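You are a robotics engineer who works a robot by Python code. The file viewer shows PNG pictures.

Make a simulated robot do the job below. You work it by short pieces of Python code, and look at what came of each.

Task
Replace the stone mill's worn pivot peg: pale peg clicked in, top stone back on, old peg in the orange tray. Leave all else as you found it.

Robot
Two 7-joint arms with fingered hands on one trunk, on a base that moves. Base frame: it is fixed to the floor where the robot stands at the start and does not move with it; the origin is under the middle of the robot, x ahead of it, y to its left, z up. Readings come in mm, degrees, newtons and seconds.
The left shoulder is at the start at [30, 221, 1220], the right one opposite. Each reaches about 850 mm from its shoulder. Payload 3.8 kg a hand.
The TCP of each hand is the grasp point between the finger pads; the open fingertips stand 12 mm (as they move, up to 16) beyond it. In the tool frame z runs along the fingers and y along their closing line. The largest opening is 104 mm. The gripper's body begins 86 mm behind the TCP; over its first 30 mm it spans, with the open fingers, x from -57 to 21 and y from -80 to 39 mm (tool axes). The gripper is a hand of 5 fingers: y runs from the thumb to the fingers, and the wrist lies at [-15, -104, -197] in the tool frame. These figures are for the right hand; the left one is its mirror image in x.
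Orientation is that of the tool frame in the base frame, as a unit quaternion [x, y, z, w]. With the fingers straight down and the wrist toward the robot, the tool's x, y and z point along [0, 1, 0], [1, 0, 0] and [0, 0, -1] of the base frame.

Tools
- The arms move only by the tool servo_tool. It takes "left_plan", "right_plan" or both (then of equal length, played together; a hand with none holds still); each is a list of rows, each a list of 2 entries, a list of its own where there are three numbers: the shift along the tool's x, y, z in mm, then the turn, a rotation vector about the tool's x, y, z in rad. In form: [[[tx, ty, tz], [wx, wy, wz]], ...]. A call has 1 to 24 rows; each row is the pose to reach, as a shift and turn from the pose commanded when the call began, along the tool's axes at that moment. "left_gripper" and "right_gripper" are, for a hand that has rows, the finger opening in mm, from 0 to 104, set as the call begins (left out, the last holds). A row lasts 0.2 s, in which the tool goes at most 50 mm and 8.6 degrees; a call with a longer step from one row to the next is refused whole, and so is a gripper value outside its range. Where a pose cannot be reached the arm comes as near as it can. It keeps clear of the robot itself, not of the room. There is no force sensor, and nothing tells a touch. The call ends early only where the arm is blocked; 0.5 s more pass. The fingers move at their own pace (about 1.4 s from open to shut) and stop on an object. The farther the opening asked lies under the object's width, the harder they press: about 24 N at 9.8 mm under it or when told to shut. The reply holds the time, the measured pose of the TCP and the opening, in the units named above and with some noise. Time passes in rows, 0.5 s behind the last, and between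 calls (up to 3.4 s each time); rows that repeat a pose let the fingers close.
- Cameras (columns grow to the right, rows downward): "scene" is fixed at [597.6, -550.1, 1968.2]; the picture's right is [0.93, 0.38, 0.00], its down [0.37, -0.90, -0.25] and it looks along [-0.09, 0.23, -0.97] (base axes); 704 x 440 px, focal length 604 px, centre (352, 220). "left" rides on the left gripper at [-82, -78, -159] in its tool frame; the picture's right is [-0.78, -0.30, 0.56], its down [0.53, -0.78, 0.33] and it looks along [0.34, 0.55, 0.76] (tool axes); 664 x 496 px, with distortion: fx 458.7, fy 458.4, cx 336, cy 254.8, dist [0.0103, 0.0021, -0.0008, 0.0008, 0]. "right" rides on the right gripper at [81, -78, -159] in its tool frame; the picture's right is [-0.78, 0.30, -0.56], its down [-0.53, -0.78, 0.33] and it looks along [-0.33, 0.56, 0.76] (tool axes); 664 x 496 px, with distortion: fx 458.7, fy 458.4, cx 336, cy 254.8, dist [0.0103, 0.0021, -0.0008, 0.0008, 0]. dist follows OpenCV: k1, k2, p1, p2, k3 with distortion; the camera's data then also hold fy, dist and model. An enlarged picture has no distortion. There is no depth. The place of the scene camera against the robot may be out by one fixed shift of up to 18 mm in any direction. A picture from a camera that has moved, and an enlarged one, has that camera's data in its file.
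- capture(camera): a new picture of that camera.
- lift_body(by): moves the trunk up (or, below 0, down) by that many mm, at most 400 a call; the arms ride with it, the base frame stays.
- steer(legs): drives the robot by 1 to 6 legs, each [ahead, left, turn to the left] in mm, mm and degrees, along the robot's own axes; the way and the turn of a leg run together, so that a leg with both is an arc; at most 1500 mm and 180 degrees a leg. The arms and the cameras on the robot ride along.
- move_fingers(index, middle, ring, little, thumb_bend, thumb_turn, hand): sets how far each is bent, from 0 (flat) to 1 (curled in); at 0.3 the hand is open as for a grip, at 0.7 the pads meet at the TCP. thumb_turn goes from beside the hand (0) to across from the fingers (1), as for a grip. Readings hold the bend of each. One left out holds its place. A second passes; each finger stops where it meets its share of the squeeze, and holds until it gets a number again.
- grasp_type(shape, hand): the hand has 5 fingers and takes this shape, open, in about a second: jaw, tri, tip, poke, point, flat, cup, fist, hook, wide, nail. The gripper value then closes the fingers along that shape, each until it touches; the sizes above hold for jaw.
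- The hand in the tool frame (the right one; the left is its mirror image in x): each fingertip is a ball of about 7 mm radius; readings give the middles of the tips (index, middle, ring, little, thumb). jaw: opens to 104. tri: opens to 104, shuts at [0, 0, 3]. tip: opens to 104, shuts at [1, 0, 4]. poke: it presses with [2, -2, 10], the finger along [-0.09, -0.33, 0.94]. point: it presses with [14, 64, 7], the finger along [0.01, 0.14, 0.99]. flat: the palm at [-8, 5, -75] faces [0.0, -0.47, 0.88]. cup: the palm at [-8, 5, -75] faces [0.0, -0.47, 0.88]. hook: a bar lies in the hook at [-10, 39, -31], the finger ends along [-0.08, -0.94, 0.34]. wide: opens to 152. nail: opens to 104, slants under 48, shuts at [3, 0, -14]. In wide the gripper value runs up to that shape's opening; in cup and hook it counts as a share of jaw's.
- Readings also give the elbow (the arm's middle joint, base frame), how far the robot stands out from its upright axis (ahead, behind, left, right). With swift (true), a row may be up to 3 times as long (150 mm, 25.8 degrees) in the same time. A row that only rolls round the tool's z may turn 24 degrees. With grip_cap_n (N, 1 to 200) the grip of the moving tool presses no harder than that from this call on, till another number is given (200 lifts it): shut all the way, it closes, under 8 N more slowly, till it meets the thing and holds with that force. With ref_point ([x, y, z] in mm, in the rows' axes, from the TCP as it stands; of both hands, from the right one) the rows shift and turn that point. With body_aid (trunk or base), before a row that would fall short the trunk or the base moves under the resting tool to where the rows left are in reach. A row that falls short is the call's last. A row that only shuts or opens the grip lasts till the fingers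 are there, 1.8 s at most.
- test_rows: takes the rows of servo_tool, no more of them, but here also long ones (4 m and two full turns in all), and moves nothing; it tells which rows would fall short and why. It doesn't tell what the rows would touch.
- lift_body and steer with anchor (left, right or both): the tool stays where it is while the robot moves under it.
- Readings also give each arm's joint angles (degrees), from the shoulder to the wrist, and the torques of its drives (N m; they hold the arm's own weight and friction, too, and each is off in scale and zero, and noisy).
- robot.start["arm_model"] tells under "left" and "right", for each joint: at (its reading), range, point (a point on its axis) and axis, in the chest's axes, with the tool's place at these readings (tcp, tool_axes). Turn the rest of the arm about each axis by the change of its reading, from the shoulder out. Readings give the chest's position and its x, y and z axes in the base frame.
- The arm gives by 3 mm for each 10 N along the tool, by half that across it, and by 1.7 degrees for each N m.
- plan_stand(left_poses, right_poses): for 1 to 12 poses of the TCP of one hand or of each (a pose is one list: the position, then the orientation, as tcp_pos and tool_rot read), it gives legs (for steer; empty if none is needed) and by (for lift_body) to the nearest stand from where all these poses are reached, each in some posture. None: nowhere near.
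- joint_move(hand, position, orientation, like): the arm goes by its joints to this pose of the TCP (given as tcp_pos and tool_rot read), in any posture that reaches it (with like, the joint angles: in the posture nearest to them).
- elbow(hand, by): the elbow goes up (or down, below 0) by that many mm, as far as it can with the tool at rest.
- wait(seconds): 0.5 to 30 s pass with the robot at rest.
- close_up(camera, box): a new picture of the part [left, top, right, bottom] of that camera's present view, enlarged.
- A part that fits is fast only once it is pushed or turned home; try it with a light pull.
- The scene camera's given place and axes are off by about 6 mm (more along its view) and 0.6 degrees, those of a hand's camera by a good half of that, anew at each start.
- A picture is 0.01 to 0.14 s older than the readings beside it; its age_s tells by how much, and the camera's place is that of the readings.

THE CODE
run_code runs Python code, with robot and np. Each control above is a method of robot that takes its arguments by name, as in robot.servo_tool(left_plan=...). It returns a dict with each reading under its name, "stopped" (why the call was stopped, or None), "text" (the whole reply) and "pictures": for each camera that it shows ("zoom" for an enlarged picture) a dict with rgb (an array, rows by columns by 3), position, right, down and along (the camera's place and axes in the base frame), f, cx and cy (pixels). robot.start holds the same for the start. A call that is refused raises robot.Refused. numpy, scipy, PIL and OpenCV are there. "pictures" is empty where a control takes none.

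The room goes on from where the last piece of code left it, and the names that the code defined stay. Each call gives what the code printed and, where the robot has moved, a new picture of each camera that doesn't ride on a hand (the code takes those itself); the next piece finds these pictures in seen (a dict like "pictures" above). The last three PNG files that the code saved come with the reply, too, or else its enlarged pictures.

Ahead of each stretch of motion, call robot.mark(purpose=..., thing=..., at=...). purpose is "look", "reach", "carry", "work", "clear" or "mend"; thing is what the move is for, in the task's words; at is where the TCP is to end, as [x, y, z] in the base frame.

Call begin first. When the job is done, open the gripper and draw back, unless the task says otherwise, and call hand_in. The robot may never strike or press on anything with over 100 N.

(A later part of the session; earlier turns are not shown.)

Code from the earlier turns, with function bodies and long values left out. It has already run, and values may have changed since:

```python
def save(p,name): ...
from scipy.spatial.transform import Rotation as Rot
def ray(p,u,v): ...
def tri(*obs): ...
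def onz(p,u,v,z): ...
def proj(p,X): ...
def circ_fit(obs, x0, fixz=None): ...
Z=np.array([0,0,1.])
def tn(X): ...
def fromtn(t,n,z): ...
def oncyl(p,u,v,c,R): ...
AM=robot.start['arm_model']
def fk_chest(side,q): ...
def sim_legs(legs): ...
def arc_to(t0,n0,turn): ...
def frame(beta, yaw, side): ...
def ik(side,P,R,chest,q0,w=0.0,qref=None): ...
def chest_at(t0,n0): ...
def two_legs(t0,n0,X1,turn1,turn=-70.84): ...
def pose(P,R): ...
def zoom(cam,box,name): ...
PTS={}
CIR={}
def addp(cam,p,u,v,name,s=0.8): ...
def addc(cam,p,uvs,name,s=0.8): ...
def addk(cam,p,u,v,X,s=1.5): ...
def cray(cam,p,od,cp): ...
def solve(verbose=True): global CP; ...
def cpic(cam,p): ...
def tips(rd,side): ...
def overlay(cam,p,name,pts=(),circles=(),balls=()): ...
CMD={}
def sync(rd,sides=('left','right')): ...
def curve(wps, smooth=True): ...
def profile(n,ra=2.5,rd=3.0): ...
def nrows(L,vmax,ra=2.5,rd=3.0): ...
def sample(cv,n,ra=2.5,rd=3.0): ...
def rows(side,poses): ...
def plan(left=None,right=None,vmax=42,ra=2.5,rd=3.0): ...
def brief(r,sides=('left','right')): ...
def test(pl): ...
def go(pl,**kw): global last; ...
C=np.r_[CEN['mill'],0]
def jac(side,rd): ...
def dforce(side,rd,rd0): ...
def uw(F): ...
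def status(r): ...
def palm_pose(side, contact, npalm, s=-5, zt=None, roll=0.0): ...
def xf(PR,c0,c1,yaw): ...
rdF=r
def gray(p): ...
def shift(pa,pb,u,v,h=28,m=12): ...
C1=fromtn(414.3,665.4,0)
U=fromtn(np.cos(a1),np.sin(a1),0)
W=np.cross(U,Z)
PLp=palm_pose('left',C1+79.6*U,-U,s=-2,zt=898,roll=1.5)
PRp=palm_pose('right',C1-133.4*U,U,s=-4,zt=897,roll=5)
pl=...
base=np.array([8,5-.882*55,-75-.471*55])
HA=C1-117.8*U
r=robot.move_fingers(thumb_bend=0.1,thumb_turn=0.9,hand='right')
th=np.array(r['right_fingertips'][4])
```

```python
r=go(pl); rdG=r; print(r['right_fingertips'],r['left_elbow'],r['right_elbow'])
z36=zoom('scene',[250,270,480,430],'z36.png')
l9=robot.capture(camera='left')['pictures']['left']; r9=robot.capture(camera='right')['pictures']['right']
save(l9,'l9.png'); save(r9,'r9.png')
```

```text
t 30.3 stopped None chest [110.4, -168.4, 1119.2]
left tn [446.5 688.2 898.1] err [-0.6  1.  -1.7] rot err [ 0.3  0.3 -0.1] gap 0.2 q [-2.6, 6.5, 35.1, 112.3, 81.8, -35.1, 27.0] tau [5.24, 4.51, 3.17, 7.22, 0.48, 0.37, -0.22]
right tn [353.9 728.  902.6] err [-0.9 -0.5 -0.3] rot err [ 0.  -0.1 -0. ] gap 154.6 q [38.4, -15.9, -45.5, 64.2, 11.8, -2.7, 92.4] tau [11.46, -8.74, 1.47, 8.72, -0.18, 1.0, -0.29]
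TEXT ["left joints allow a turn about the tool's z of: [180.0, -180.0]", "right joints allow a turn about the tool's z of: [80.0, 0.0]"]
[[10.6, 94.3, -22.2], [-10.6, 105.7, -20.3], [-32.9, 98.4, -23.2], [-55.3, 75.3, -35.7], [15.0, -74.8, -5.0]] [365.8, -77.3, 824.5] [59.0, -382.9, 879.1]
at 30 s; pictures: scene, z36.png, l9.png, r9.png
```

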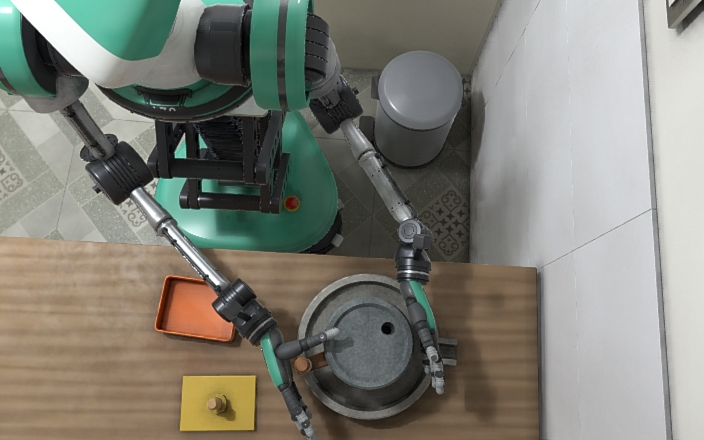

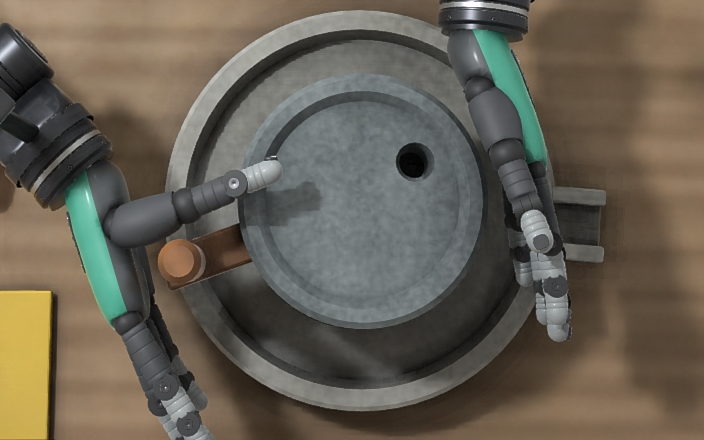

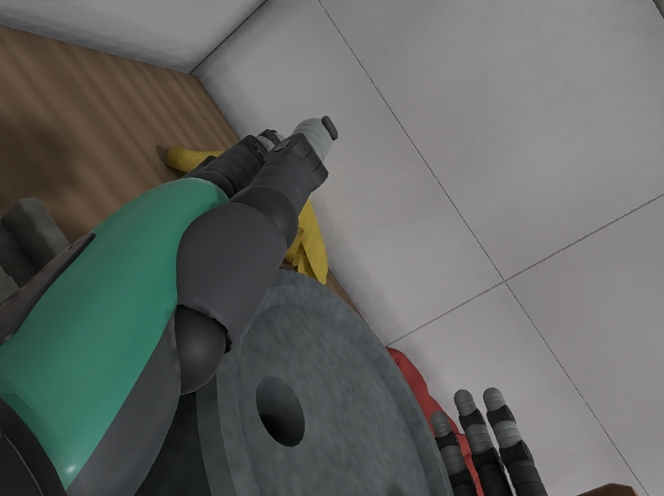

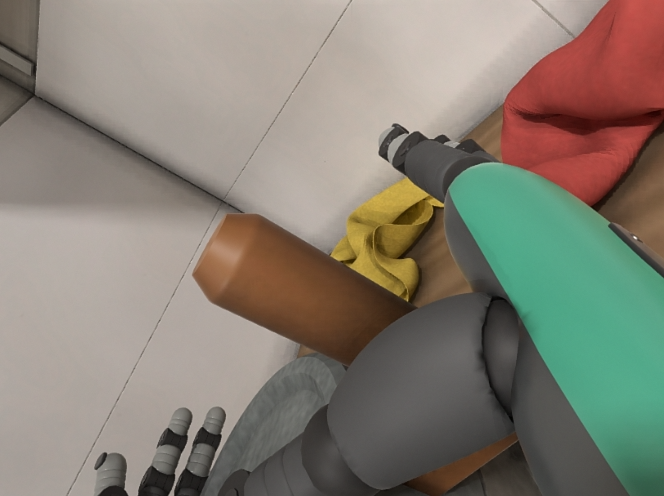

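```python
def palm(rd,side):
    R=Rot.from_quat(rd[side+'_tool_rot']).as_matrix(); sg=1 if side=='left' else -1
    return np.array(rd[side+'_tcp_pos'])+R@[sg*25,5,-75], R@[0,-.471,.882]
def status(r,ref):
    for s in ('left','right'):
        f,m=dforce(s,r,ref); p,n=palm(r,s); d=p-C1
        print(s,'force u,w,z',uw(f),'mom',np.round(uw(m),2).tolist(),'| palm u,w,z',np.array([d@U,d@W,p[2]]),'normal w,z deg',np.degrees([n@W,n[2]]))
status(rdG,rdG)
def both(dl,dr): return {'left':[(PLp[0]+a*U+w*W+b*Z,PLp[1]) for a,w,b in dl],'right':[(PRp[0]+a*U+w*W+b*Z,PRp[1]) for a,w,b in dr]}
test(both([(-18,0,0),(-18,0,30),(-18,0,60)],[(18,0,0),(18,0,30),(18,0,60)]))
robot.mark(purpose='reach',thing='top stone of the mill',at=[float(v) for v in PLp[0]])
r=go(both([(6,0,0),(1,0,0),(-3,0,0),(-6.5,0.7,0),(-9,1.5,0)],[(-7,0,0),(-1,0,0),(3,0,0),(6.5,0.7,0),(9,1.5,0)])); rdH=r; status(r,rdG)
z37=zoom('scene',[250,270,480,430],'z37.png')
```

```text
left force u,w,z [0. 0. 0.] mom [0.0, 0.0, 0.0] | palm u,w,z [ 88.9   2.9 871.7] normal w,z deg [-0.3  1.3]
right force u,w,z [0. 0. 0.] mom [0.0, 0.0, 0.0] | palm u,w,z [-146.2    3.2  871.9] normal w,z deg [-0.   4.9]
3 rows: right hand would fall short: row 1 (row 1: the arm would meet the robot's body; short by 8.0 mm and 0.0 degrees; another posture of the arm reaches the last pose; with body_aid the robot looks for a place from which the rows are in reach)
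left fingertips at the last pose, as now bent (base frame): [[724.0, -533.0, 969.0], [732.0, -542.0, 946.0], [724.0, -534.0, 925.0], [706.0, -517.0, 903.0], [695.0, -497.0, 998.0]]
right fingertips at the last pose, as now bent (base frame): [[596.0, -650.0, 969.0], [603.0, -660.0, 946.0], [598.0, -652.0, 924.0], [583.0, -631.0, 903.0], [572.0, -482.0, 982.0]]
t 32.9 stopped None chest [108.3, -167.9, 1119.4]
left tn [433.6 694.1 899. ] err [ 3.4 -1.9 -0.8] rot err [ 0.2  0.6 -0.1] gap 0.2 q [-6.0, 12.1, 29.9, 112.9, 81.9, -27.6, 31.0] tau [6.31, 4.69, -0.24, 9.27, 0.75, -0.42, -0.01]
right tn [367.6 727.6 897.2] err [-7.1  6.  -5.7] rot err [ 0.2 -1.9  0. ] gap 155.7 q [44.8, -14.0, -54.7, 60.9, -54.8, -6.6, 168.3] tau [11.13, -14.53, -2.69, 8.58, 0.19, 1.82, 0.14]
TEXT ["left joints allow a turn about the tool's z of: [0.0, 0.0]", "right joints allow a turn about the tool's z of: [0.0, 0.0]"]
left force u,w,z [-8.6 -0.3  3.7] mom [0.98, 0.24, 0.83] | palm u,w,z [ 74.8   3.2 873. ] normal w,z deg [-0.2  1. ]
right force u,w,z [16.2 12.  -4. ] mom [-0.37, 0.94, -0.51] | palm u,w,z [-134.3    8.1  868.8] normal w,z deg [-0.2  3.3]
at 33 s; pictures: scene, z37.png
```

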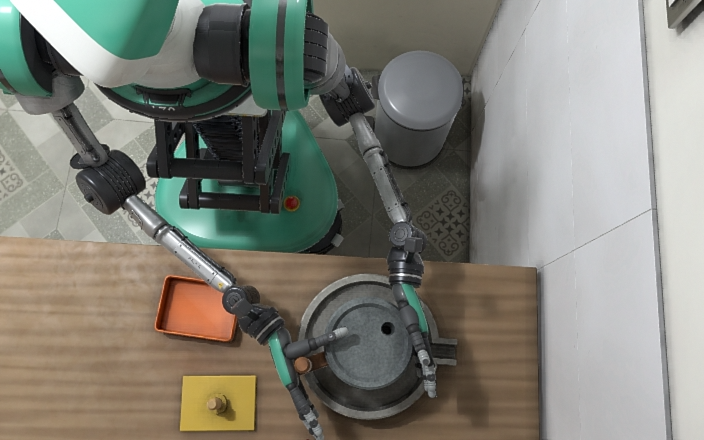

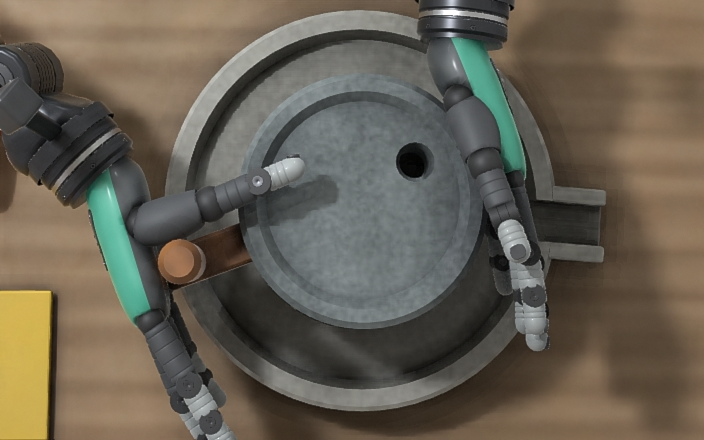

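```python
def chest_of(rd): return np.array(rd['chest position']),np.array(rd['chest axes']).T
def track(side,q,poses,chest,wts=np.ones(7),sub=8):
    pc,Rc=chest; q=np.array(q,float); out=[]
    for P,R in poses:
        for k in range(sub*3):
            p,Rr,pts,ax=fk_chest(side,q); J=np.array([np.r_[np.cross(a,p-c)/300,a] for a,c in zip(ax,pts)]).T
            e=np.r_[(Rc.T@(P-pc)-p)/300,Rot.from_matrix(Rc.T@R@Rr.T).as_rotvec()]; n=np.linalg.norm(e)
            if n<1e-4: break
            e*=min(1,0.03/n); Wi=np.diag(1/wts)
            q+=np.degrees(Wi@J.T@np.linalg.solve(J@Wi@J.T+1e-5*np.eye(6),e))
        out.append(q.copy())
    return out
for s in ('left','right'):
    print(s,'min-norm',track(s,rdF[s+'_joint angles'],pl[s],chest_of(rdF))[-1],'seen',rdG[s+'_joint angles'])
def manifold(side,P,R,chest,q0,step=8,n=40):
    pc,Rc=chest; res=[]
    for sg in (-1,1):
        q=track(side,q0,[(P,R)],chest,sub=40)[-1]; prev=None; L=[]
        for i in range(n*4):
            p,Rr,pts,ax=fk_chest(side,q); J=np.array([np.r_[np.cross(a,p-c)/300,a] for a,c in zip(ax,pts)]).T
            v=np.linalg.svd(J)[2][-1]
            if prev is None: v*=sg*np.sign(v[2])
            elif v@prev<0: v=-v
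            prev=v
            if i%(step//2)==0: L.append((q.copy(),tn(Rc@pts[3]+pc)))
            q=track(side,q+2*v*2,[(P,R)],chest)[-1]
            rg=np.array(AM[side]['range'])
            if (q<rg[:,0]).any() or (q>rg[:,1]).any(): break
        res=L[::-1] if sg<0 else res+L[1:]
    return res
for s,PP,q0s in (('right',PRp,[rdH['right_joint angles'],[56,-11,-77,50,100,15,40]]),('left',PLp,[rdH['left_joint angles']])):
    for q0 in q0s:
        print(s)
        for q,el in manifold(s,PP[0]+(15 if s=='right' else -15)*U,PP[1],chest_of(rdH),q0,n=25): print('  ',np.round(q),np.round(el))
```

```text
left min-norm [  6.6  -5.2  43.6 112.5  74.7 -48.2  22.7] seen [-2.6, 6.5, 35.1, 112.3, 81.8, -35.1, 27.0]
right min-norm [ 37.8 -16.3 -44.9  64.5  15.6  -2.8  87.6] seen [38.4, -15.9, -45.5, 64.2, 11.8, -2.7, 92.4]
right
   [ 40. -19. -48.  60. -62.  -3. 167.] [-58. 384. 888.]
   [ 39. -20. -47.  60. -52.  -2. 155.] [-54. 380. 887.]
   [ 38. -20. -46.  60. -41.  -2. 143.] [-52. 377. 887.]
   [ 38. -21. -45.  60. -31.  -2. 131.] [-51. 376. 887.]
   [ 38. -21. -45.  60. -20.  -2. 120.] [-50. 374. 887.]
   [ 38. -21. -44.  60.  -9.  -1. 108.] [-49. 373. 886.]
   [ 37. -21. -44.  60.   2.  -1.  97.] [-48. 372. 886.]
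   [ 37. -22. -43.  60.  13.  -1.  85.] [-47. 371. 886.]
   [ 37. -22. -43.  60.  24.  -2.  73.] [-46. 370. 886.]
   [ 36. -22. -42.  60.  35.  -2.  62.] [-45. 369. 886.]
   [ 36. -23. -41.  60.  46.  -2.  50.] [-43. 367. 886.]
right
   [  96.  -20. -134.   60.  148.   47.   66.] [ -53.  498. 1072.]
   [  90.  -16. -124.   60.  142.   44.   58.] [ -71.  501. 1048.]
   [  84.  -12. -115.   60.  135.   40.   51.] [ -85.  498. 1022.]
   [  77.  -10. -105.   60.  129.   35.   45.] [-95. 491. 995.]
   [ 70.  -9. -95.  60. 123.  30.  38.] [-100.  479.  969.]
   [ 63.  -9. -84.  60. 118.  25.  31.] [-99. 462. 944.]
   [ 57. -10. -74.  60. 113.  19.  24.] [-94. 443. 923.]
   [ 50. -12. -65.  60. 109.  13.  16.] [-84. 422. 906.]
   [ 44. -16. -56.  60. 108.   8.   6.] [-71. 401. 894.]
   [ 41. -18. -50.  60. 113.   4.  -6.] [-61. 387. 889.]
   [ 39. -19. -47.  60. 123.   3. -19.] [-56. 381. 888.]
   [ 39. -20. -46.  60. 133.   2. -31.] [-53. 378. 887.]
   [ 38. -20. -45.  60. 144.   2. -43.] [-52. 376. 887.]
   [ 38. -21. -45.  60. 155.   2. -54.] [-50. 375. 887.]
left
   [-18.  38.  18. 113. 160.  -1. -27.] [455. 150. 902.]
   [-18.  38.  18. 113. 148.  -1. -16.] [455. 150. 902.]
   [-18.  38.  18. 113. 137.  -1.  -5.] [454. 150. 901.]
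   [-18.  37.  18. 113. 126.  -1.   7.] [453. 149. 900.]
   [-18.  37.  18. 113. 114.  -1.  18.] [451. 149. 898.]
   [-17.  35.  18. 113. 102.  -3.  28.] [446. 150. 894.]
   [-15.  30.  20. 113.  92.  -8.  35.] [424. 151. 878.]
   [-11.  21.  24. 113.  85. -17.  34.] [383. 161. 852.]
   [ -6.  11.  29. 113.  81. -27.  31.] [339. 178. 833.]
   [ -0.   2.  34. 113.  77. -36.  28.] [296. 203. 822.]
   [  6.  -6.  40. 113.  72. -45.  24.] [256. 232. 820.]
   [ 13. -14.  47. 113.  68. -53.  20.] [221. 266. 825.]
   [ 21. -20.  54. 113.  64. -61.  15.] [193. 300. 837.]
at 33 s; pictures: none, as the robot has not moved
```

```python
chH=chest_of(rdH)
def handpts(side):
    sg=1 if side=='left' else -1
    return np.array([[sg*25,5,-75],[sg*58,5,-75],[-sg*22,5,-75],[sg*55,75,-36],[sg*10,106,-20],[-sg*15,-75,-5],[-sg*10,-60,-50],[sg*15,-104,-197]])
def swing(side,qa,qb):
    for k in np.linspace(0,1,11):
        q=np.array(qa)*(1-k)+np.array(qb)*k; p,R,_,_=fk_chest(side,q); X=(handpts(side)@R.T+p)@chH[1].T+chH[0]
        d=X-C1; print(round(k,1),'palm',np.round([d[0]@U,d[0]@W,X[0,2]]),'little',np.round([d[3]@U,d[3]@W,X[3,2]]),'mid',np.round([d[4]@U,d[4]@W,X[4,2]]),'thumb',np.round([d[5]@U,d[5]@W,X[5,2]]),np.round([d[6]@U,d[6]@W,X[6,2]]))
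back=(PRp[0]-45*U+20*Z,PRp[1])
qa=track('right',rdH['right_joint angles'],[(PRp[0]-15*U,PRp[1]),back],chH)[-1]; print(qa)
M=manifold('right',*back,chH,[70,-5,-95,65,123,30,38],n=12)
for q,el in M: print(np.round(q),np.round(el))
qb=min(M,key=lambda m:abs(m[1][2]-1030))[0]; swing('right',qa,qb)
seq=[(0,0),(15,0),(15,30),(15,60),(15,0),(15,-40),(15,-73)]
for q in track('right',qb,[(PRp[0]+a*U+b*Z,PRp[1]) for a,b in seq],chH): print('R',np.round(q))
for q in track('left',rdH['left_joint angles'],[(PLp[0]-a*U-5*U+b*Z,PLp[1]) for a,b in seq],chH): print('L',np.round(q))
```

```text
[ 49.5  -3.5 -60.4  70.6 -45.   -9.9 170.8]
[ 107.  -15. -141.   71.  150.   51.   75.] [ -78.  511. 1120.]
[ 101.  -10. -132.   71.  144.   48.   67.] [-103.  518. 1097.]
[  95.   -5. -123.   71.  139.   43.   60.] [-124.  520. 1069.]
[  88.   -1. -113.   71.  134.   38.   52.] [-139.  516. 1040.]
[  81.    1. -103.   71.  130.   33.   44.] [-150.  507. 1009.]
[ 74.   2. -94.  71. 126.  28.  36.] [-155.  495.  980.]
[ 67.   2. -84.  71. 124.  23.  28.] [-154.  479.  952.]
[ 60.   1. -75.  71. 124.  18.  18.] [-148.  461.  928.]
[ 54.  -1. -67.  71. 127.  13.   6.] [-140.  444.  910.]
[ 50.  -3. -61.  71. 133.  10.  -6.] [-131.  430.  899.]
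[ 48.  -5. -57.  71. 141.   8. -19.] [-124.  421.  892.]
[ 46.  -6. -55.  71. 151.   7. -32.] [-118.  414.  887.]
[ 44.  -7. -52.  71. 160.   7. -44.] [-114.  408.  884.]
0.0 palm [-178.    4.  892.] little [-174.   84.  862.] mid [-179.  119.  907.] thumb [-83. -34. 941.] [-129.  -42.  931.]
0.1 palm [-141.   -8.  897.] little [-124.   70.  866.] mid [-123.  106.  911.] thumb [-52. -60. 946.] [-99. -60. 937.]
0.2 palm [-110.  -22.  904.] little [-82.  52. 873.] mid [-76.  88. 917.] thumb [-30. -86. 953.] [-77. -80. 944.]
0.3 palm [-88. -36. 910.] little [-51.  35. 881.] mid [-42.  69. 926.] thumb [ -17. -110.  961.] [-62. -98. 951.]
0.4 palm [-74. -47. 917.] little [-31.  22. 891.] mid [-21.  54. 936.] thumb [ -11. -126.  969.] [ -55. -111.  957.]
0.5 palm [-69. -52. 922.] little [-23.  16. 898.] mid [-14.  47. 945.] thumb [ -10. -133.  975.] [ -53. -117.  962.]
0.6 palm [-73. -50. 925.] little [-27.  19. 903.] mid [-21.  50. 950.] thumb [ -14. -131.  979.] [ -57. -115.  965.]
0.7 palm [-85. -42. 923.] little [-44.  30. 902.] mid [-41.  62. 949.] thumb [ -22. -118.  979.] [ -66. -105.  963.]
0.8 palm [-107.  -28.  917.] little [-74.  48. 895.] mid [-74.  80. 941.] thumb [-35. -96. 973.] [-80. -89. 958.]
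0.9 palm [-138.  -12.  906.] little [-118.   67.  881.] mid [-120.  101.  927.] thumb [-55. -67. 960.] [-100.  -67.  947.]
1.0 palm [-178.    4.  892.] little [-174.   84.  862.] mid [-179.  119.  907.] thumb [-83. -34. 941.] [-129.  -42.  931.]
R [  84.   -9. -114.   62.  134.   39.   52.]
R [  83.  -12. -114.   60.  135.   39.   51.]
R [  87.  -10. -112.   65.  140.   39.   46.]
R [  91.   -9. -110.   69.  145.   39.   42.]
R [  83.  -12. -113.   60.  134.   39.   51.]
R [  78.  -15. -116.   51.  127.   39.   58.]
R [  73.  -19. -120.   41.  120.   39.   66.]
L [ -6.  12.  30. 113.  83. -27.  30.]
L [ -6.  11.  28. 114.  80. -26.  32.]
L [ -5.  11.  29. 118.  71. -29.  42.]
L [ -3.  12.  31. 121.  65. -32.  50.]
L [ -6.  12.  28. 114.  80. -25.  32.]
L [ -5.   9.  27. 108.  92. -26.  16.]
L [ -3.   5.  29. 102.  98. -29.   5.]
at 33 s; pictures: none, as the robot has not moved
```

```python
def clear(side,qa,qb):
    worst=1e9; zmin=1e9
    hp=handpts(side); hp=np.r_[hp,[(hp[i]+hp[j])/2 for i,j in ((1,3),(2,4),(0,4),(5,6),(0,7),(1,7))]]
    for k in np.linspace(0,1,21):
        q=np.array(qa)*(1-k)+np.array(qb)*k; p,R,_,_=fk_chest(side,q); X=(hp@R.T+p)@chH[1].T+chH[0]
        for c,rr,zt in ((HA,16,963),(C1,80,894),(C,135,805)):
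            dr=np.maximum(np.linalg.norm((X-c)[:,:2],axis=1)-rr,0); dz=np.maximum(X[:,2]-zt,0); worst=min(worst,np.hypot(dr,dz).min()-10)
        zmin=min(zmin,X[:,2].min())
    return round(worst),round(zmin)
opts={}
for du,dz,dd in [(-120,30,0),(-150,30,0),(-110,60,0),(-110,40,15),(-130,40,20)]:
    Rb=Rot.from_rotvec(U*np.radians(dd)).as_matrix(); 
    Rb=Rb if (Rb@W)[2]<=0 else Rb.T
    bk=(PRp[0]+du*U+dz*Z,Rb@PRp[1])
    qa=track('right',rdH['right_joint angles'],[(PRp[0]-15*U,PRp[1])]+sample(curve([(PRp[0]-15*U,PRp[1]),bk]),6),chH)[-1]
    for eu,ez in ((-40,10),(-80,20),(-120,30)):
        end=(PRp[0]+eu*U+ez*Z,PRp[1]); M=manifold('right',*end,chH,[75,0,-100,70,128,32,42],n=8); qb=min(M,key=lambda m:abs(m[1][2]-1020))[0]
        opts[(du,dz,dd,eu)]=(bk,end,qb); print((du,dz,dd),np.round(qa),(eu,ez),np.round(qb),clear('right',qa,qb))
```

```text
(-120, 30, 0) [ 54.   8. -62.  77. -38.  -8. 174.] (-40, 10) [  84.   -1. -109.   69.  131.   37.   50.] (-10, 849)
(-120, 30, 0) [ 54.   8. -62.  77. -38.  -8. 174.] (-80, 20) [  86.    5. -109.   73.  128.   35.   52.] (-10, 859)
(-120, 30, 0) [ 54.   8. -62.  77. -38.  -8. 174.] (-120, 30) [ 80.  13. -98.  77. 122.  27.  47.] (25, 868)
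(-150, 30, 0) [ 54.  12. -61.  78. -38.  -5. 175.] (-40, 10) [  84.   -1. -109.   69.  131.   37.   50.] (-10, 849)
(-150, 30, 0) [ 54.  12. -61.  78. -38.  -5. 175.] (-80, 20) [  86.    5. -109.   73.  128.   35.   52.] (-10, 859)
(-150, 30, 0) [ 54.  12. -61.  78. -38.  -5. 175.] (-120, 30) [ 80.  13. -98.  77. 122.  27.  47.] (26, 869)
(-110, 60, 0) [ 60.  10. -67.  80. -31. -13. 172.] (-40, 10) [  84.   -1. -109.   69.  131.   37.   50.] (-10, 849)
(-110, 60, 0) [ 60.  10. -67.  80. -31. -13. 172.] (-80, 20) [  86.    5. -109.   73.  128.   35.   52.] (-10, 859)
(-110, 60, 0) [ 60.  10. -67.  80. -31. -13. 172.] (-120, 30) [ 80.  13. -98.  77. 122.  27.  47.] (22, 869)
(-110, 40, 15) [ 76.  14. -84.  83.   1. -22. 169.] (-40, 10) [  84.   -1. -109.   69.  131.   37.   50.] (-10, 839)
(-110, 40, 15) [ 76.  14. -84.  83.   1. -22. 169.] (-80, 20) [  86.    5. -109.   73.  128.   35.   52.] (-4, 843)
(-110, 40, 15) [ 76.  14. -84.  83.   1. -22. 169.] (-120, 30) [ 80.  13. -98.  77. 122.  27.  47.] (17, 847)
(-130, 40, 20) [ 83.  17. -90.  85.  12. -22. 168.] (-40, 10) [  84.   -1. -109.   69.  131.   37.   50.] (-10, 839)
(-130, 40, 20) [ 83.  17. -90.  85.  12. -22. 168.] (-80, 20) [  86.    5. -109.   73.  128.   35.   52.] (8, 843)
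(-130, 40, 20) [ 83.  17. -90.  85.  12. -22. 168.] (-120, 30) [ 80.  13. -98.  77. 122.  27.  47.] (26, 848)
at 33 s; pictures: none, as the robot has not moved
```

```python
bk=(PRp[0]-130*U+32*Z,PRp[1])
pl=plan(left=[(PLp[0]+0*U,PLp[1])],right=[(PRp[0]-25*U+2*Z,PRp[1]),bk],vmax=35,ra=3,rd=2); test(pl)
robot.mark(purpose='mend',thing='grip on the top stone',at=[float(v) for v in bk[0]])
r=go(pl); chH=chest_of(r)
M=manifold('right',*bk,chH,[80,13,-98,77,122,27,47],n=8); qb=min(M,key=lambda m:abs(m[1][2]-1030))[0]
print(np.round(qb),clear('right',r['right_joint angles'],qb)); swing('right',r['right_joint angles'],qb)
```

```text
7 rows: every row is in reach
left fingertips at the last pose, as now bent (base frame): [[738.0, -521.0, 909.0], [745.0, -529.0, 886.0], [738.0, -522.0, 865.0], [719.0, -505.0, 843.0], [709.0, -485.0, 938.0]]
right fingertips at the last pose, as now bent (base frame): [[486.0, -750.0, 941.0], [492.0, -759.0, 919.0], [488.0, -750.0, 897.0], [472.0, -730.0, 875.0], [461.0, -581.0, 954.0]]
t 34.7 stopped None chest [109.8, -168.2, 1120.0]
left tn [437.7 690.9 899.4] err [-0.3 -0.2 -0.4] rot err [ 0.2  0.1 -0.4] gap 0.2 q [-6.3, 11.9, 30.6, 113.0, 83.4, -28.0, 30.1] tau [4.97, 4.16, 3.92, 7.23, 0.31, 0.54, -0.19]
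right tn [246.4 774.6 936.8] err [0.3 0.3 1.9] rot err [ 0.1 -0.2  0.2] gap 156.6 q [53.3, 9.4, -60.5, 78.1, -26.8, -6.7, 161.7] tau [14.63, -3.8, 5.3, 6.39, -0.3, 0.34, -0.16]
TEXT ["left joints allow a turn about the tool's z of: [0.0, 0.0]", "right joints allow a turn about the tool's z of: [40.0, -40.0]"]
[  87.   13. -108.   78.  124.   32.   56.] (15, 871)
0.0 palm [-263.    5.  906.] little [-259.   85.  876.] mid [-263.  120.  921.] thumb [-168.  -33.  955.] [-214.  -41.  946.]
0.1 palm [-234.   -3.  909.] little [-220.   75.  879.] mid [-219.  111.  923.] thumb [-144.  -52.  958.] [-190.  -54.  949.]
0.2 palm [-210.  -12.  913.] little [-188.   65.  883.] mid [-184.  100.  928.] thumb [-126.  -71.  962.] [-173.  -68.  953.]
0.3 palm [-193.  -21.  918.] little [-164.   55.  889.] mid [-158.   89.  934.] thumb [-115.  -86.  967.] [-161.  -79.  958.]
0.4 palm [-182.  -27.  922.] little [-148.   47.  895.] mid [-142.   80.  941.] thumb [-109.  -97.  973.] [-154.  -88.  962.]
0.5 palm [-178.  -29.  925.] little [-143.   44.  900.] mid [-137.   77.  946.] thumb [-108. -102.  977.] [-153.  -91.  965.]
0.6 palm [-182.  -28.  927.] little [-146.   46.  903.] mid [-142.   78.  950.] thumb [-111. -100.  979.] [-156.  -90.  967.]
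0.7 palm [-192.  -23.  926.] little [-160.   53.  902.] mid [-158.   85.  949.] thumb [-118.  -91.  979.] [-163.  -84.  966.]
0.8 palm [-209.  -15.  922.] little [-183.   63.  897.] mid [-183.   96.  944.] thumb [-129.  -76.  975.] [-175.  -73.  962.]
0.9 palm [-233.   -5.  914.] little [-217.   74.  888.] mid [-219.  108.  934.] thumb [-145.  -57.  966.] [-192.  -58.  955.]
1.0 palm [-263.    4.  904.] little [-259.   84.  874.] mid [-264.  119.  919.] thumb [-168.  -34.  953.] [-214.  -42.  943.]
at 35 s; pictures: scene
```

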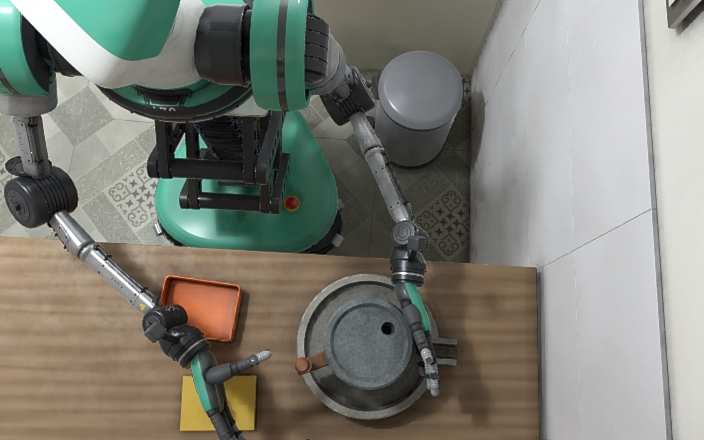

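```python
bk2=(PRp[0]-138*U+32*Z,PRp[1])
M=manifold('right',*bk2,chH,[80,13,-98,77,122,27,47],n=8); qb=min(M,key=lambda m:abs(m[1][2]-1030))[0]; print(np.round(qb),clear('right',r['right_joint angles'],qb))
r=robot.joint_move(hand='right',position=[float(v) for v in bk2[0]],orientation=[float(v) for v in Rot.from_matrix(bk2[1]).as_quat()],like=[float(v) for v in qb]); last=r
CMD['right']=bk2; brief(r); print(r['right_elbow'],r['text'][-200:])
test(both([(0,0,0),(0,0,0),(-25,0,0),(-25,0,30),(-25,0,65),(-25,0,-75)],[(-60,0,10),(-10,0,0),(22,0,0),(22,0,30),(22,0,65),(22,0,-75)]))
```

```text
[  87.   14. -108.   78.  123.   32.   57.] (20, 871)
t 38.3 stopped None chest [109.8, -168.0, 1120.2]
left tn [437.7 690.8 899.4] err [-0.2 -0.3 -0.4] rot err [ 0.2  0.1 -0.4] gap 0.2 q [-6.3, 11.9, 30.6, 112.9, 83.5, -28.0, 30.1] tau [5.26, 5.01, 3.82, 7.18, 0.32, 0.53, -0.19]
right tn [238.  777.7 934.9] err [-0.7  0.2  0. ] rot err [ 0.1  0.1 -0. ] gap 157.4 q [83.3, 15.1, -101.9, 77.9, 120.2, 28.3, 53.7] tau [15.72, -1.71, 7.86, 1.44, -0.58, 0.69, -0.18]
[-40.2, -551.7, 1021.4] ng: [104.4, -144.4, -71.0]
stands out: [720.0, 372.0, 491.0, 350.0]
chest position: [109.8, -168.0, 1120.2]
chest axes: [[0.3225, -0.9293, -0.18], [0.9447, 0.3279, -0.0001], [0.0591, -0.1701, 0.9837]]
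6 rows: every row is in reach
left fingertips at the last pose, as now bent (base frame): [[719.0, -537.0, 834.0], [726.0, -546.0, 811.0], [719.0, -538.0, 790.0], [700.0, -522.0, 768.0], [690.0, -502.0, 863.0]]
right fingertips at the last pose, as now bent (base frame): [[598.0, -648.0, 833.0], [605.0, -657.0, 811.0], [601.0, -649.0, 789.0], [585.0, -628.0, 767.0], [573.0, -479.0, 847.0]]
at 38 s; pictures: scene
```

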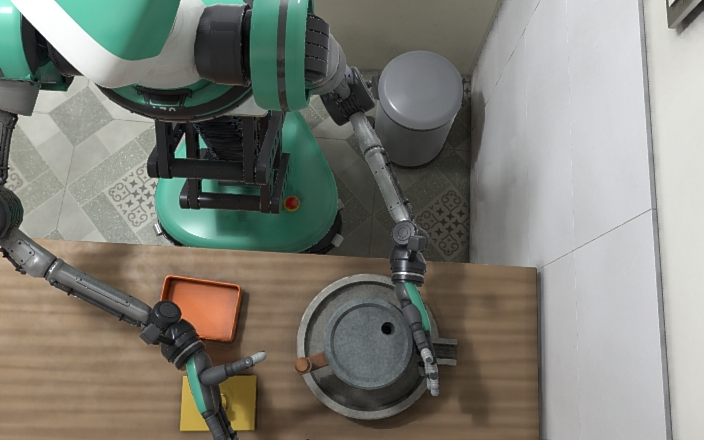

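```python
robot.mark(purpose='reach',thing='top stone of the mill',at=[float(v) for v in PRp[0]])
pl=plan(left=[(PLp[0]-1.5*U,PLp[1])],right=[(PRp[0]-40*U+5*Z,PRp[1]),(PRp[0]-4*U,PRp[1])],vmax=30,ra=2,rd=3.5)
r=go(pl); rd0=r; status(r,rd0)
r=go(both([(-5,0.3,0),(-9,1,0),(-13,1.7,0),(-16,2.3,0)],[(0,0,0),(4.5,1,0),(8.5,1.7,0),(11.5,2.3,0)])); rdI=r; status(r,rd0)
z38=zoom('scene',[250,270,480,430],'z38.png')
```

```text
t 40.3 stopped None chest [109.0, -166.9, 1120.0]
left tn [436.9 692.2 899. ] err [ 0.3  0.5 -0.8] rot err [ 0.2  0.1 -0.4] gap 0.2 q [-6.3, 11.7, 30.3, 112.9, 83.3, -27.8, 29.9] tau [5.37, 4.3, 3.27, 7.42, 0.27, 0.58, -0.16]
right tn [361.7 724.2 902.6] err [-0.5 -1.1 -0.3] rot err [0.2 0.1 0.1] gap 157.4 q [72.4, -5.2, -96.7, 63.1, 123.6, 30.7, 40.3] tau [14.83, -4.48, 6.41, 2.95, -0.53, 0.65, -0.26]
TEXT ["left joints allow a turn about the tool's z of: [0.0, 0.0]", "right joints allow a turn about the tool's z of: [20.0, -40.0]"]
left force u,w,z [0. 0. 0.] mom [0.0, 0.0, 0.0] | palm u,w,z [ 78.3   2.7 872.3] normal w,z deg [-0.2  1.6]
right force u,w,z [0. 0. 0.] mom [0.0, 0.0, 0.0] | palm u,w,z [-137.4    3.   871.5] normal w,z deg [-0.2  5.2]
t 41.5 stopped None chest [109.5, -166.3, 1118.9]
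left tn [432.4 693.5 897.9] err [ 8.3 -6.  -1.9] rot err [0.2 1.  0.1] gap 0.2 q [-7.0, 13.9, 28.6, 113.1, 81.9, -25.7, 31.9] tau [8.72, 3.96, -4.35, 11.59, 1.53, -1.35, 0.05]
right tn [368.2 725.5 900.8] err [-9.2  4.1 -2.1] rot err [ 0.3 -1.5 -0.3] gap 157.4 q [70.7, -6.2, -93.6, 61.6, 123.6, 28.0, 36.0] tau [14.74, -14.55, 5.48, 9.4, -0.88, -1.19, 0.12]
TEXT ["left joints allow a turn about the tool's z of: [0.0, 0.0]", "right joints allow a turn about the tool's z of: [20.0, -40.0]"]
left force u,w,z [-16.2   2.1   2. ] mom [-0.55, -0.65, -0.2] | palm u,w,z [ 74.1   2.1 872.5] normal w,z deg [-0.2  0.5]
right force u,w,z [13.  -2.9  4.1] mom [0.73, 0.18, -0.39] | palm u,w,z [-132.9    6.6  871.8] normal w,z deg [-0.3  3.6]
at 42 s; pictures: scene, z38.png
```

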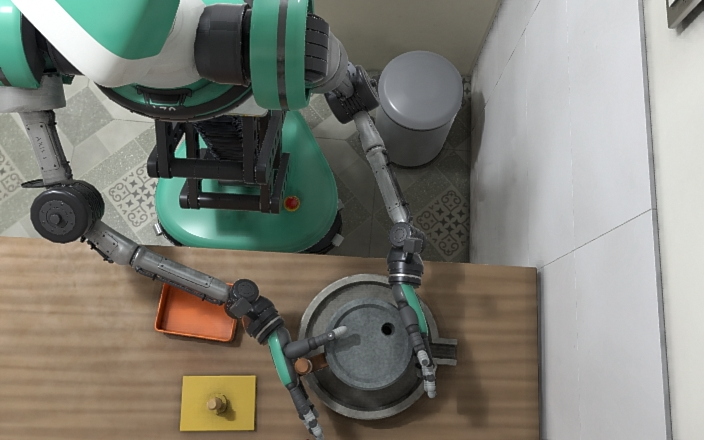

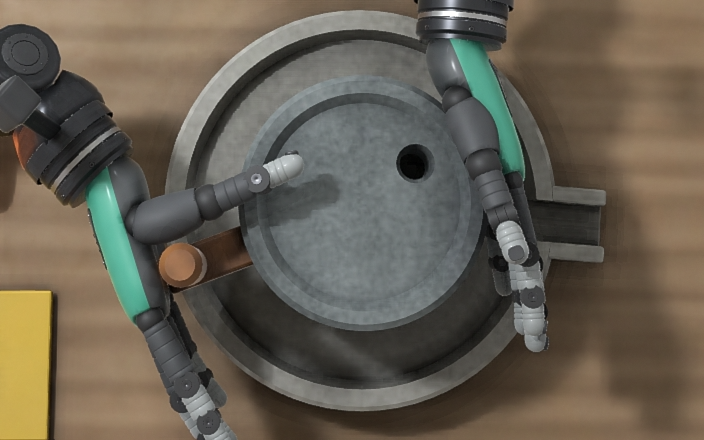

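```python
def hp(side,u,w,z,tilt=0.0,yaw=0.0):
    # commanded pose: offset from nominal palm pose, with extra upward tilt of the palm normal / yaw about the contact
    P,R=PLp if side=='left' else PRp; sg=1 if side=='left' else -1
    c=P+R@[sg*25,5,-75]; n=-sg*U
    Q=Rot.from_rotvec(Z*np.radians(yaw)).as_matrix()@Rot.from_rotvec(np.cross(n,Z)*np.radians(tilt)).as_matrix()
    return c+u*U+w*W+z*Z+Q@(P-c),Q@R
def lin(a,b,n,ra=1.5,rd=1.5): return [np.array(a,float)*(1-k)+np.array(b,float)*k for k in profile(n,ra,rd)]
SL=[-16,2.3,0,0,0]; SR=[11.5,2.3,0,0,0]
def mv(L,R,n,ra=1.5,rd=1.5,**kw):
    global SL,SR
    r=go({'left':[hp('left',*a) for a in lin(SL,L,n,ra,rd)],'right':[hp('right',*a) for a in lin(SR,R,n,ra,rd)]},**kw); SL,SR=list(L),list(R); status(r,rd0); return r
robot.mark(purpose='carry',thing='top stone of the mill',at=[float(v) for v in PLp[0]+60*Z])
rdJ=mv([-29,4,0,2,0],[25.5,-1,0,2.3,0],5)
z39=zoom('scene',[250,270,480,430],'z39.png')
```

```text
t 42.9 stopped None chest [110.1, -165.5, 1119.5]
left tn [432.9 694.6 898.8] err [ 19.2 -11.1  -3.3] rot err [0.3 2.5 1.1] gap 0.2 q [-6.9, 13.8, 28.4, 112.9, 82.4, -25.3, 31.4] tau [12.98, 3.25, -15.64, 17.02, 3.2, -4.39, 0.58]
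right tn [370.2 723.5 901.3] err [-17.5  10.   -4.2] rot err [ 0.7 -3.3 -1.2] gap 157.5 q [70.4, -6.3, -93.2, 61.4, 122.5, 27.2, 37.0] tau [11.16, -27.08, 3.37, 15.93, -1.21, -3.19, 0.5]
TEXT ["left joints allow a turn about the tool's z of: [0.0, 0.0]", "right joints allow a turn about the tool's z of: [20.0, -30.0]"]
left force u,w,z [-40.3   5.3   5.2] mom [-0.63, -1.49, -0.17] | palm u,w,z [ 74.1   3.5 872.9] normal w,z deg [-0.3  0.8]
right force u,w,z [34.1 -1.   0.3] mom [0.03, 1.47, -1.52] | palm u,w,z [-130.3    6.1  871.9] normal w,z deg [-0.8  3.9]
at 43 s; pictures: scene, z39.png
```

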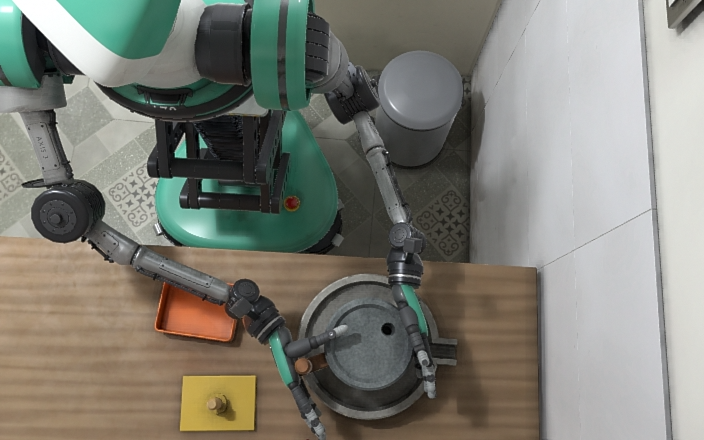

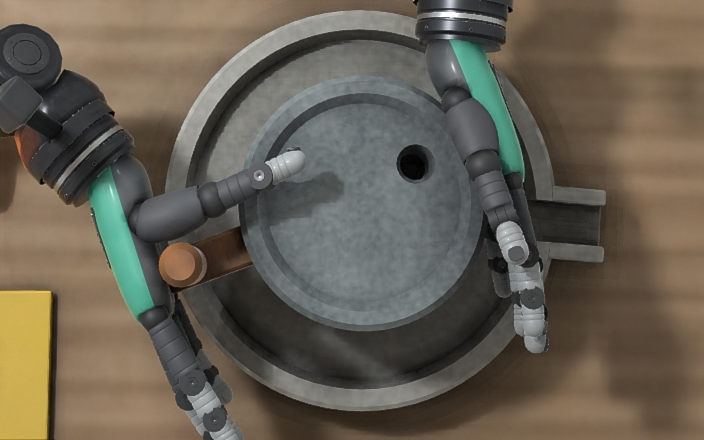

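```python
rdK=mv([-35,4.5,3,2.6,0],[34,-3,2,3.3,0],3,ra=1,rd=1)
if not rdK['stopped']:
    rdL=mv([-35,4.5,24,2.6,0],[34,-3,22,3.3,0],5)
z40=zoom('scene',[250,270,480,430],'z40.png')
l10=robot.capture(camera='left')['pictures']['left']; r10=robot.capture(camera='right')['pictures']['right']
save(l10,'l10.png'); save(r10,'r10.png')
```

```text
t 43.8 stopped stopped in row 3 (left hand): the arm was blocked; the commanded pose is now the measured one chest [109.4, -167.8, 1120.4]
left tn [432.9 696.8 899.1] err [ 24.3 -11.6  -6.7] rot err [0.9 3.9 1.8] gap 0.2 q [-7.1, 15.2, 28.5, 112.6, 83.5, -25.6, 30.9] tau [5.47, 3.91, 0.51, 8.16, 0.76, -0.32, -0.03]
right tn [367.6 727.4 899.3] err [-26.7  18.9  -9.3] rot err [ 1.  -5.  -1.8] gap 157.5 q [70.8, -6.0, -93.3, 61.5, 123.1, 26.5, 36.1] tau [13.37, -7.68, 5.44, 5.1, -0.66, -0.12, -0.01]
TEXT ["left joints allow a turn about the tool's z of: [0.0, 0.0]", "right joints allow a turn about the tool's z of: [20.0, -40.0]", 'stopped in row 3 (left hand): the arm was blocked; the commanded pose is now the measured one']
left force u,w,z [-4.5 -0.6 -1.3] mom [-0.41, -0.47, -0.32] | palm u,w,z [ 74.    6.2 874.4] normal w,z deg [-0.9 -0.2]
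right force u,w,z [ 4.2 -1.5 -1.7] mom [-0.38, 0.61, 0.11] | palm u,w,z [-134.8    9.   871. ] normal w,z deg [-1.1  3. ]
at 44 s; pictures: scene, z40.png, l10.png, r10.png
```

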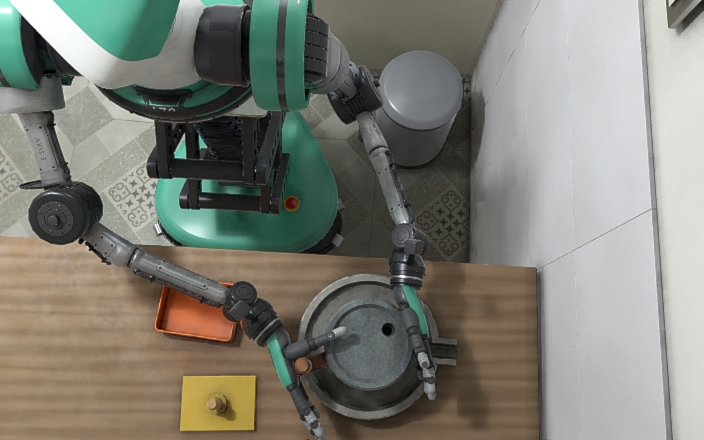

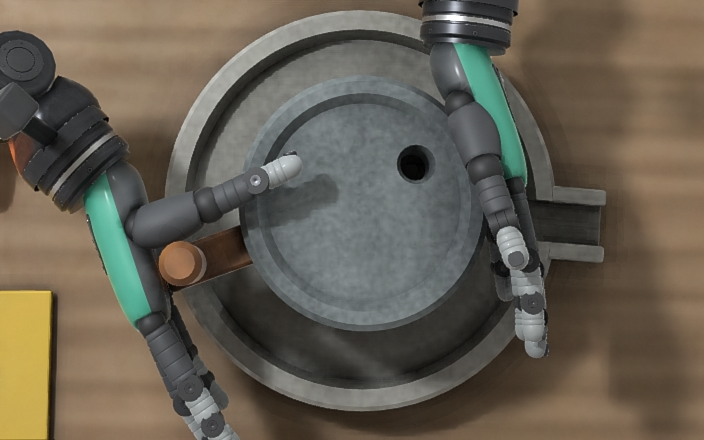

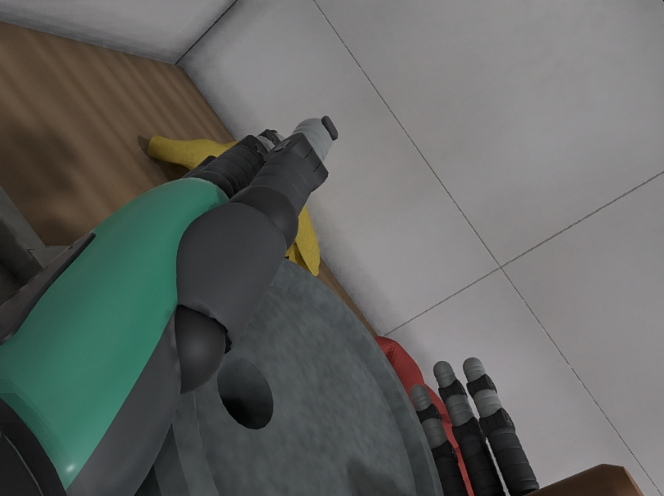

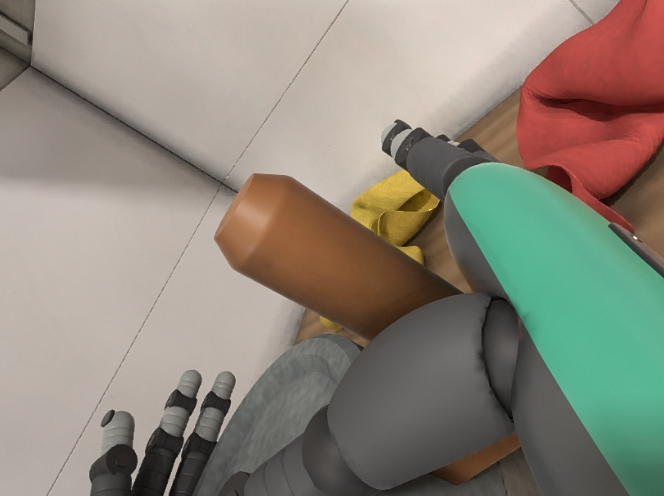

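```python
for s,rdx in (('left',rdJ),('right',rdJ)):
    J=jac(s,rdx); sg=1 if s=='left' else -1; n=-sg*U; c=palm(rdx,s)[0]-rdx[s+'_tcp_pos']
    print(s,'per-joint force',np.round((np.array(rdx[s+'_joint torques'])-rd0[s+'_joint torques'])/(J@np.r_[n,np.cross(c/1000,n)])),np.round(J@np.r_[n,np.cross(c/1000,n)],2).tolist())
sync(rdK); CMD['left']=(CMD['left'][0]-2*U,CMD['left'][1]); CMD['right']=(CMD['right'][0]+2*U,CMD['right'][1])
SL=[-7.6,4,1.4,-1.5,0]; SR=[0.6,5,-1,-2,0]
for s,a in (('left',SL),('right',SR)): P,R=hp(s,*a); print(s,uw(tn(P-CMD[s][0])),np.degrees(Rot.from_matrix(R.T@CMD[s][1]).as_rotvec()))
rdM=mv([-19.5,3,0,0.8,0],[15.5,1,0,1,0],4)
if not rdM['stopped']:
    rdN=mv([-19.5,3,18,0.8,0],[15.5,1,17,1,0],5)
z41=zoom('scene',[250,270,480,430],'z41.png')
l11=robot.capture(camera='left')['pictures']['left']; r11=robot.capture(camera='right')['pictures']['right']
cs=[(C1[:2],CIR[k][1],CIR[k][2]) for k in ('topo','floor')]
overlay('left',l11,'l11.png',circles=cs,pts=[PTS['hole']]); overlay('right',r11,'r11.png',circles=cs,pts=[PTS['htop']])
```

```text
left per-joint force [82. 14. 40. 58. 68. 38. 80.] [0.09, -0.08, -0.47, 0.16, 0.04, -0.13, 0.01]
right per-joint force [40. 34. 27. 34. 22. 31. 76.] [-0.09, -0.66, -0.11, 0.38, -0.03, -0.13, 0.01]
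left [0.6 0.8 0.3] [ 0.9  0.3 -0.1]
right [-0.5  1.   0.3] [ 1.1 -0.3  0.6]
t 44.8 stopped None chest [109.7, -167.9, 1120.1]
left tn [433.6 697.3 899.9] err [12.1 -4.  -0.8] rot err [0.2 0.9 0.5] gap 0.2 q [-7.0, 14.6, 28.3, 112.8, 83.6, -24.7, 31.2] tau [7.85, 2.78, -9.4, 12.83, 2.16, -3.36, 0.54]
right tn [367.7 727.  901.2] err [-12.3   8.2  -2.8] rot err [ 0.4 -1.5 -0.7] gap 157.5 q [69.9, -6.2, -92.5, 61.4, 121.6, 27.7, 37.1] tau [11.86, -21.03, 2.77, 14.06, -0.83, -2.48, 0.42]
TEXT ["left joints allow a turn about the tool's z of: [0.0, 0.0]", "right joints allow a turn about the tool's z of: [20.0, -30.0]"]
left force u,w,z [-25.3  -2.1   1.4] mom [0.04, -1.11, 0.0] | palm u,w,z [ 73.4   6.2 873.4] normal w,z deg [-0.2  1.2]
right force u,w,z [ 21.5 -11.2   3.8] mom [1.28, 0.53, -1.62] | palm u,w,z [-133.5    8.2  871.2] normal w,z deg [-0.4  4.3]
t 46.1 stopped None chest [113.0, -167.5, 1119.6]
left tn [433.3 697.5 914.6] err [11.8 -3.8 -4.1] rot err [0.3 0.1 0.2] gap 0.2 q [-7.2, 15.1, 28.7, 114.6, 81.4, -24.8, 35.4] tau [12.9, 5.22, -7.16, 17.37, 2.77, -1.71, 0.37]
right tn [366.6 726.9 913.1] err [-13.4   8.   -7.9] rot err [ 0.4 -0.3 -0.4] gap 157.5 q [69.8, -5.1, -91.3, 63.7, 122.2, 28.1, 36.2] tau [18.62, -23.9, 8.17, 15.93, -1.75, -1.25, 0.26]
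TEXT ["left joints allow a turn about the tool's z of: [0.0, -150.0]", "right joints allow a turn about the tool's z of: [20.0, -40.0]"]
left force u,w,z [-25.2   1.2  10.9] mom [-0.31, -0.72, -0.07] | palm u,w,z [ 72.7   6.5 887. ] normal w,z deg [-0.3  2.1]
right force u,w,z [22.8 -7.  16.5] mom [1.5, -0.19, -1.55] | palm u,w,z [-133.8    7.7  881.4] normal w,z deg [-0.4  5.6]
at 46 s; pictures: scene, z41.png, l11.png, r11.png
```

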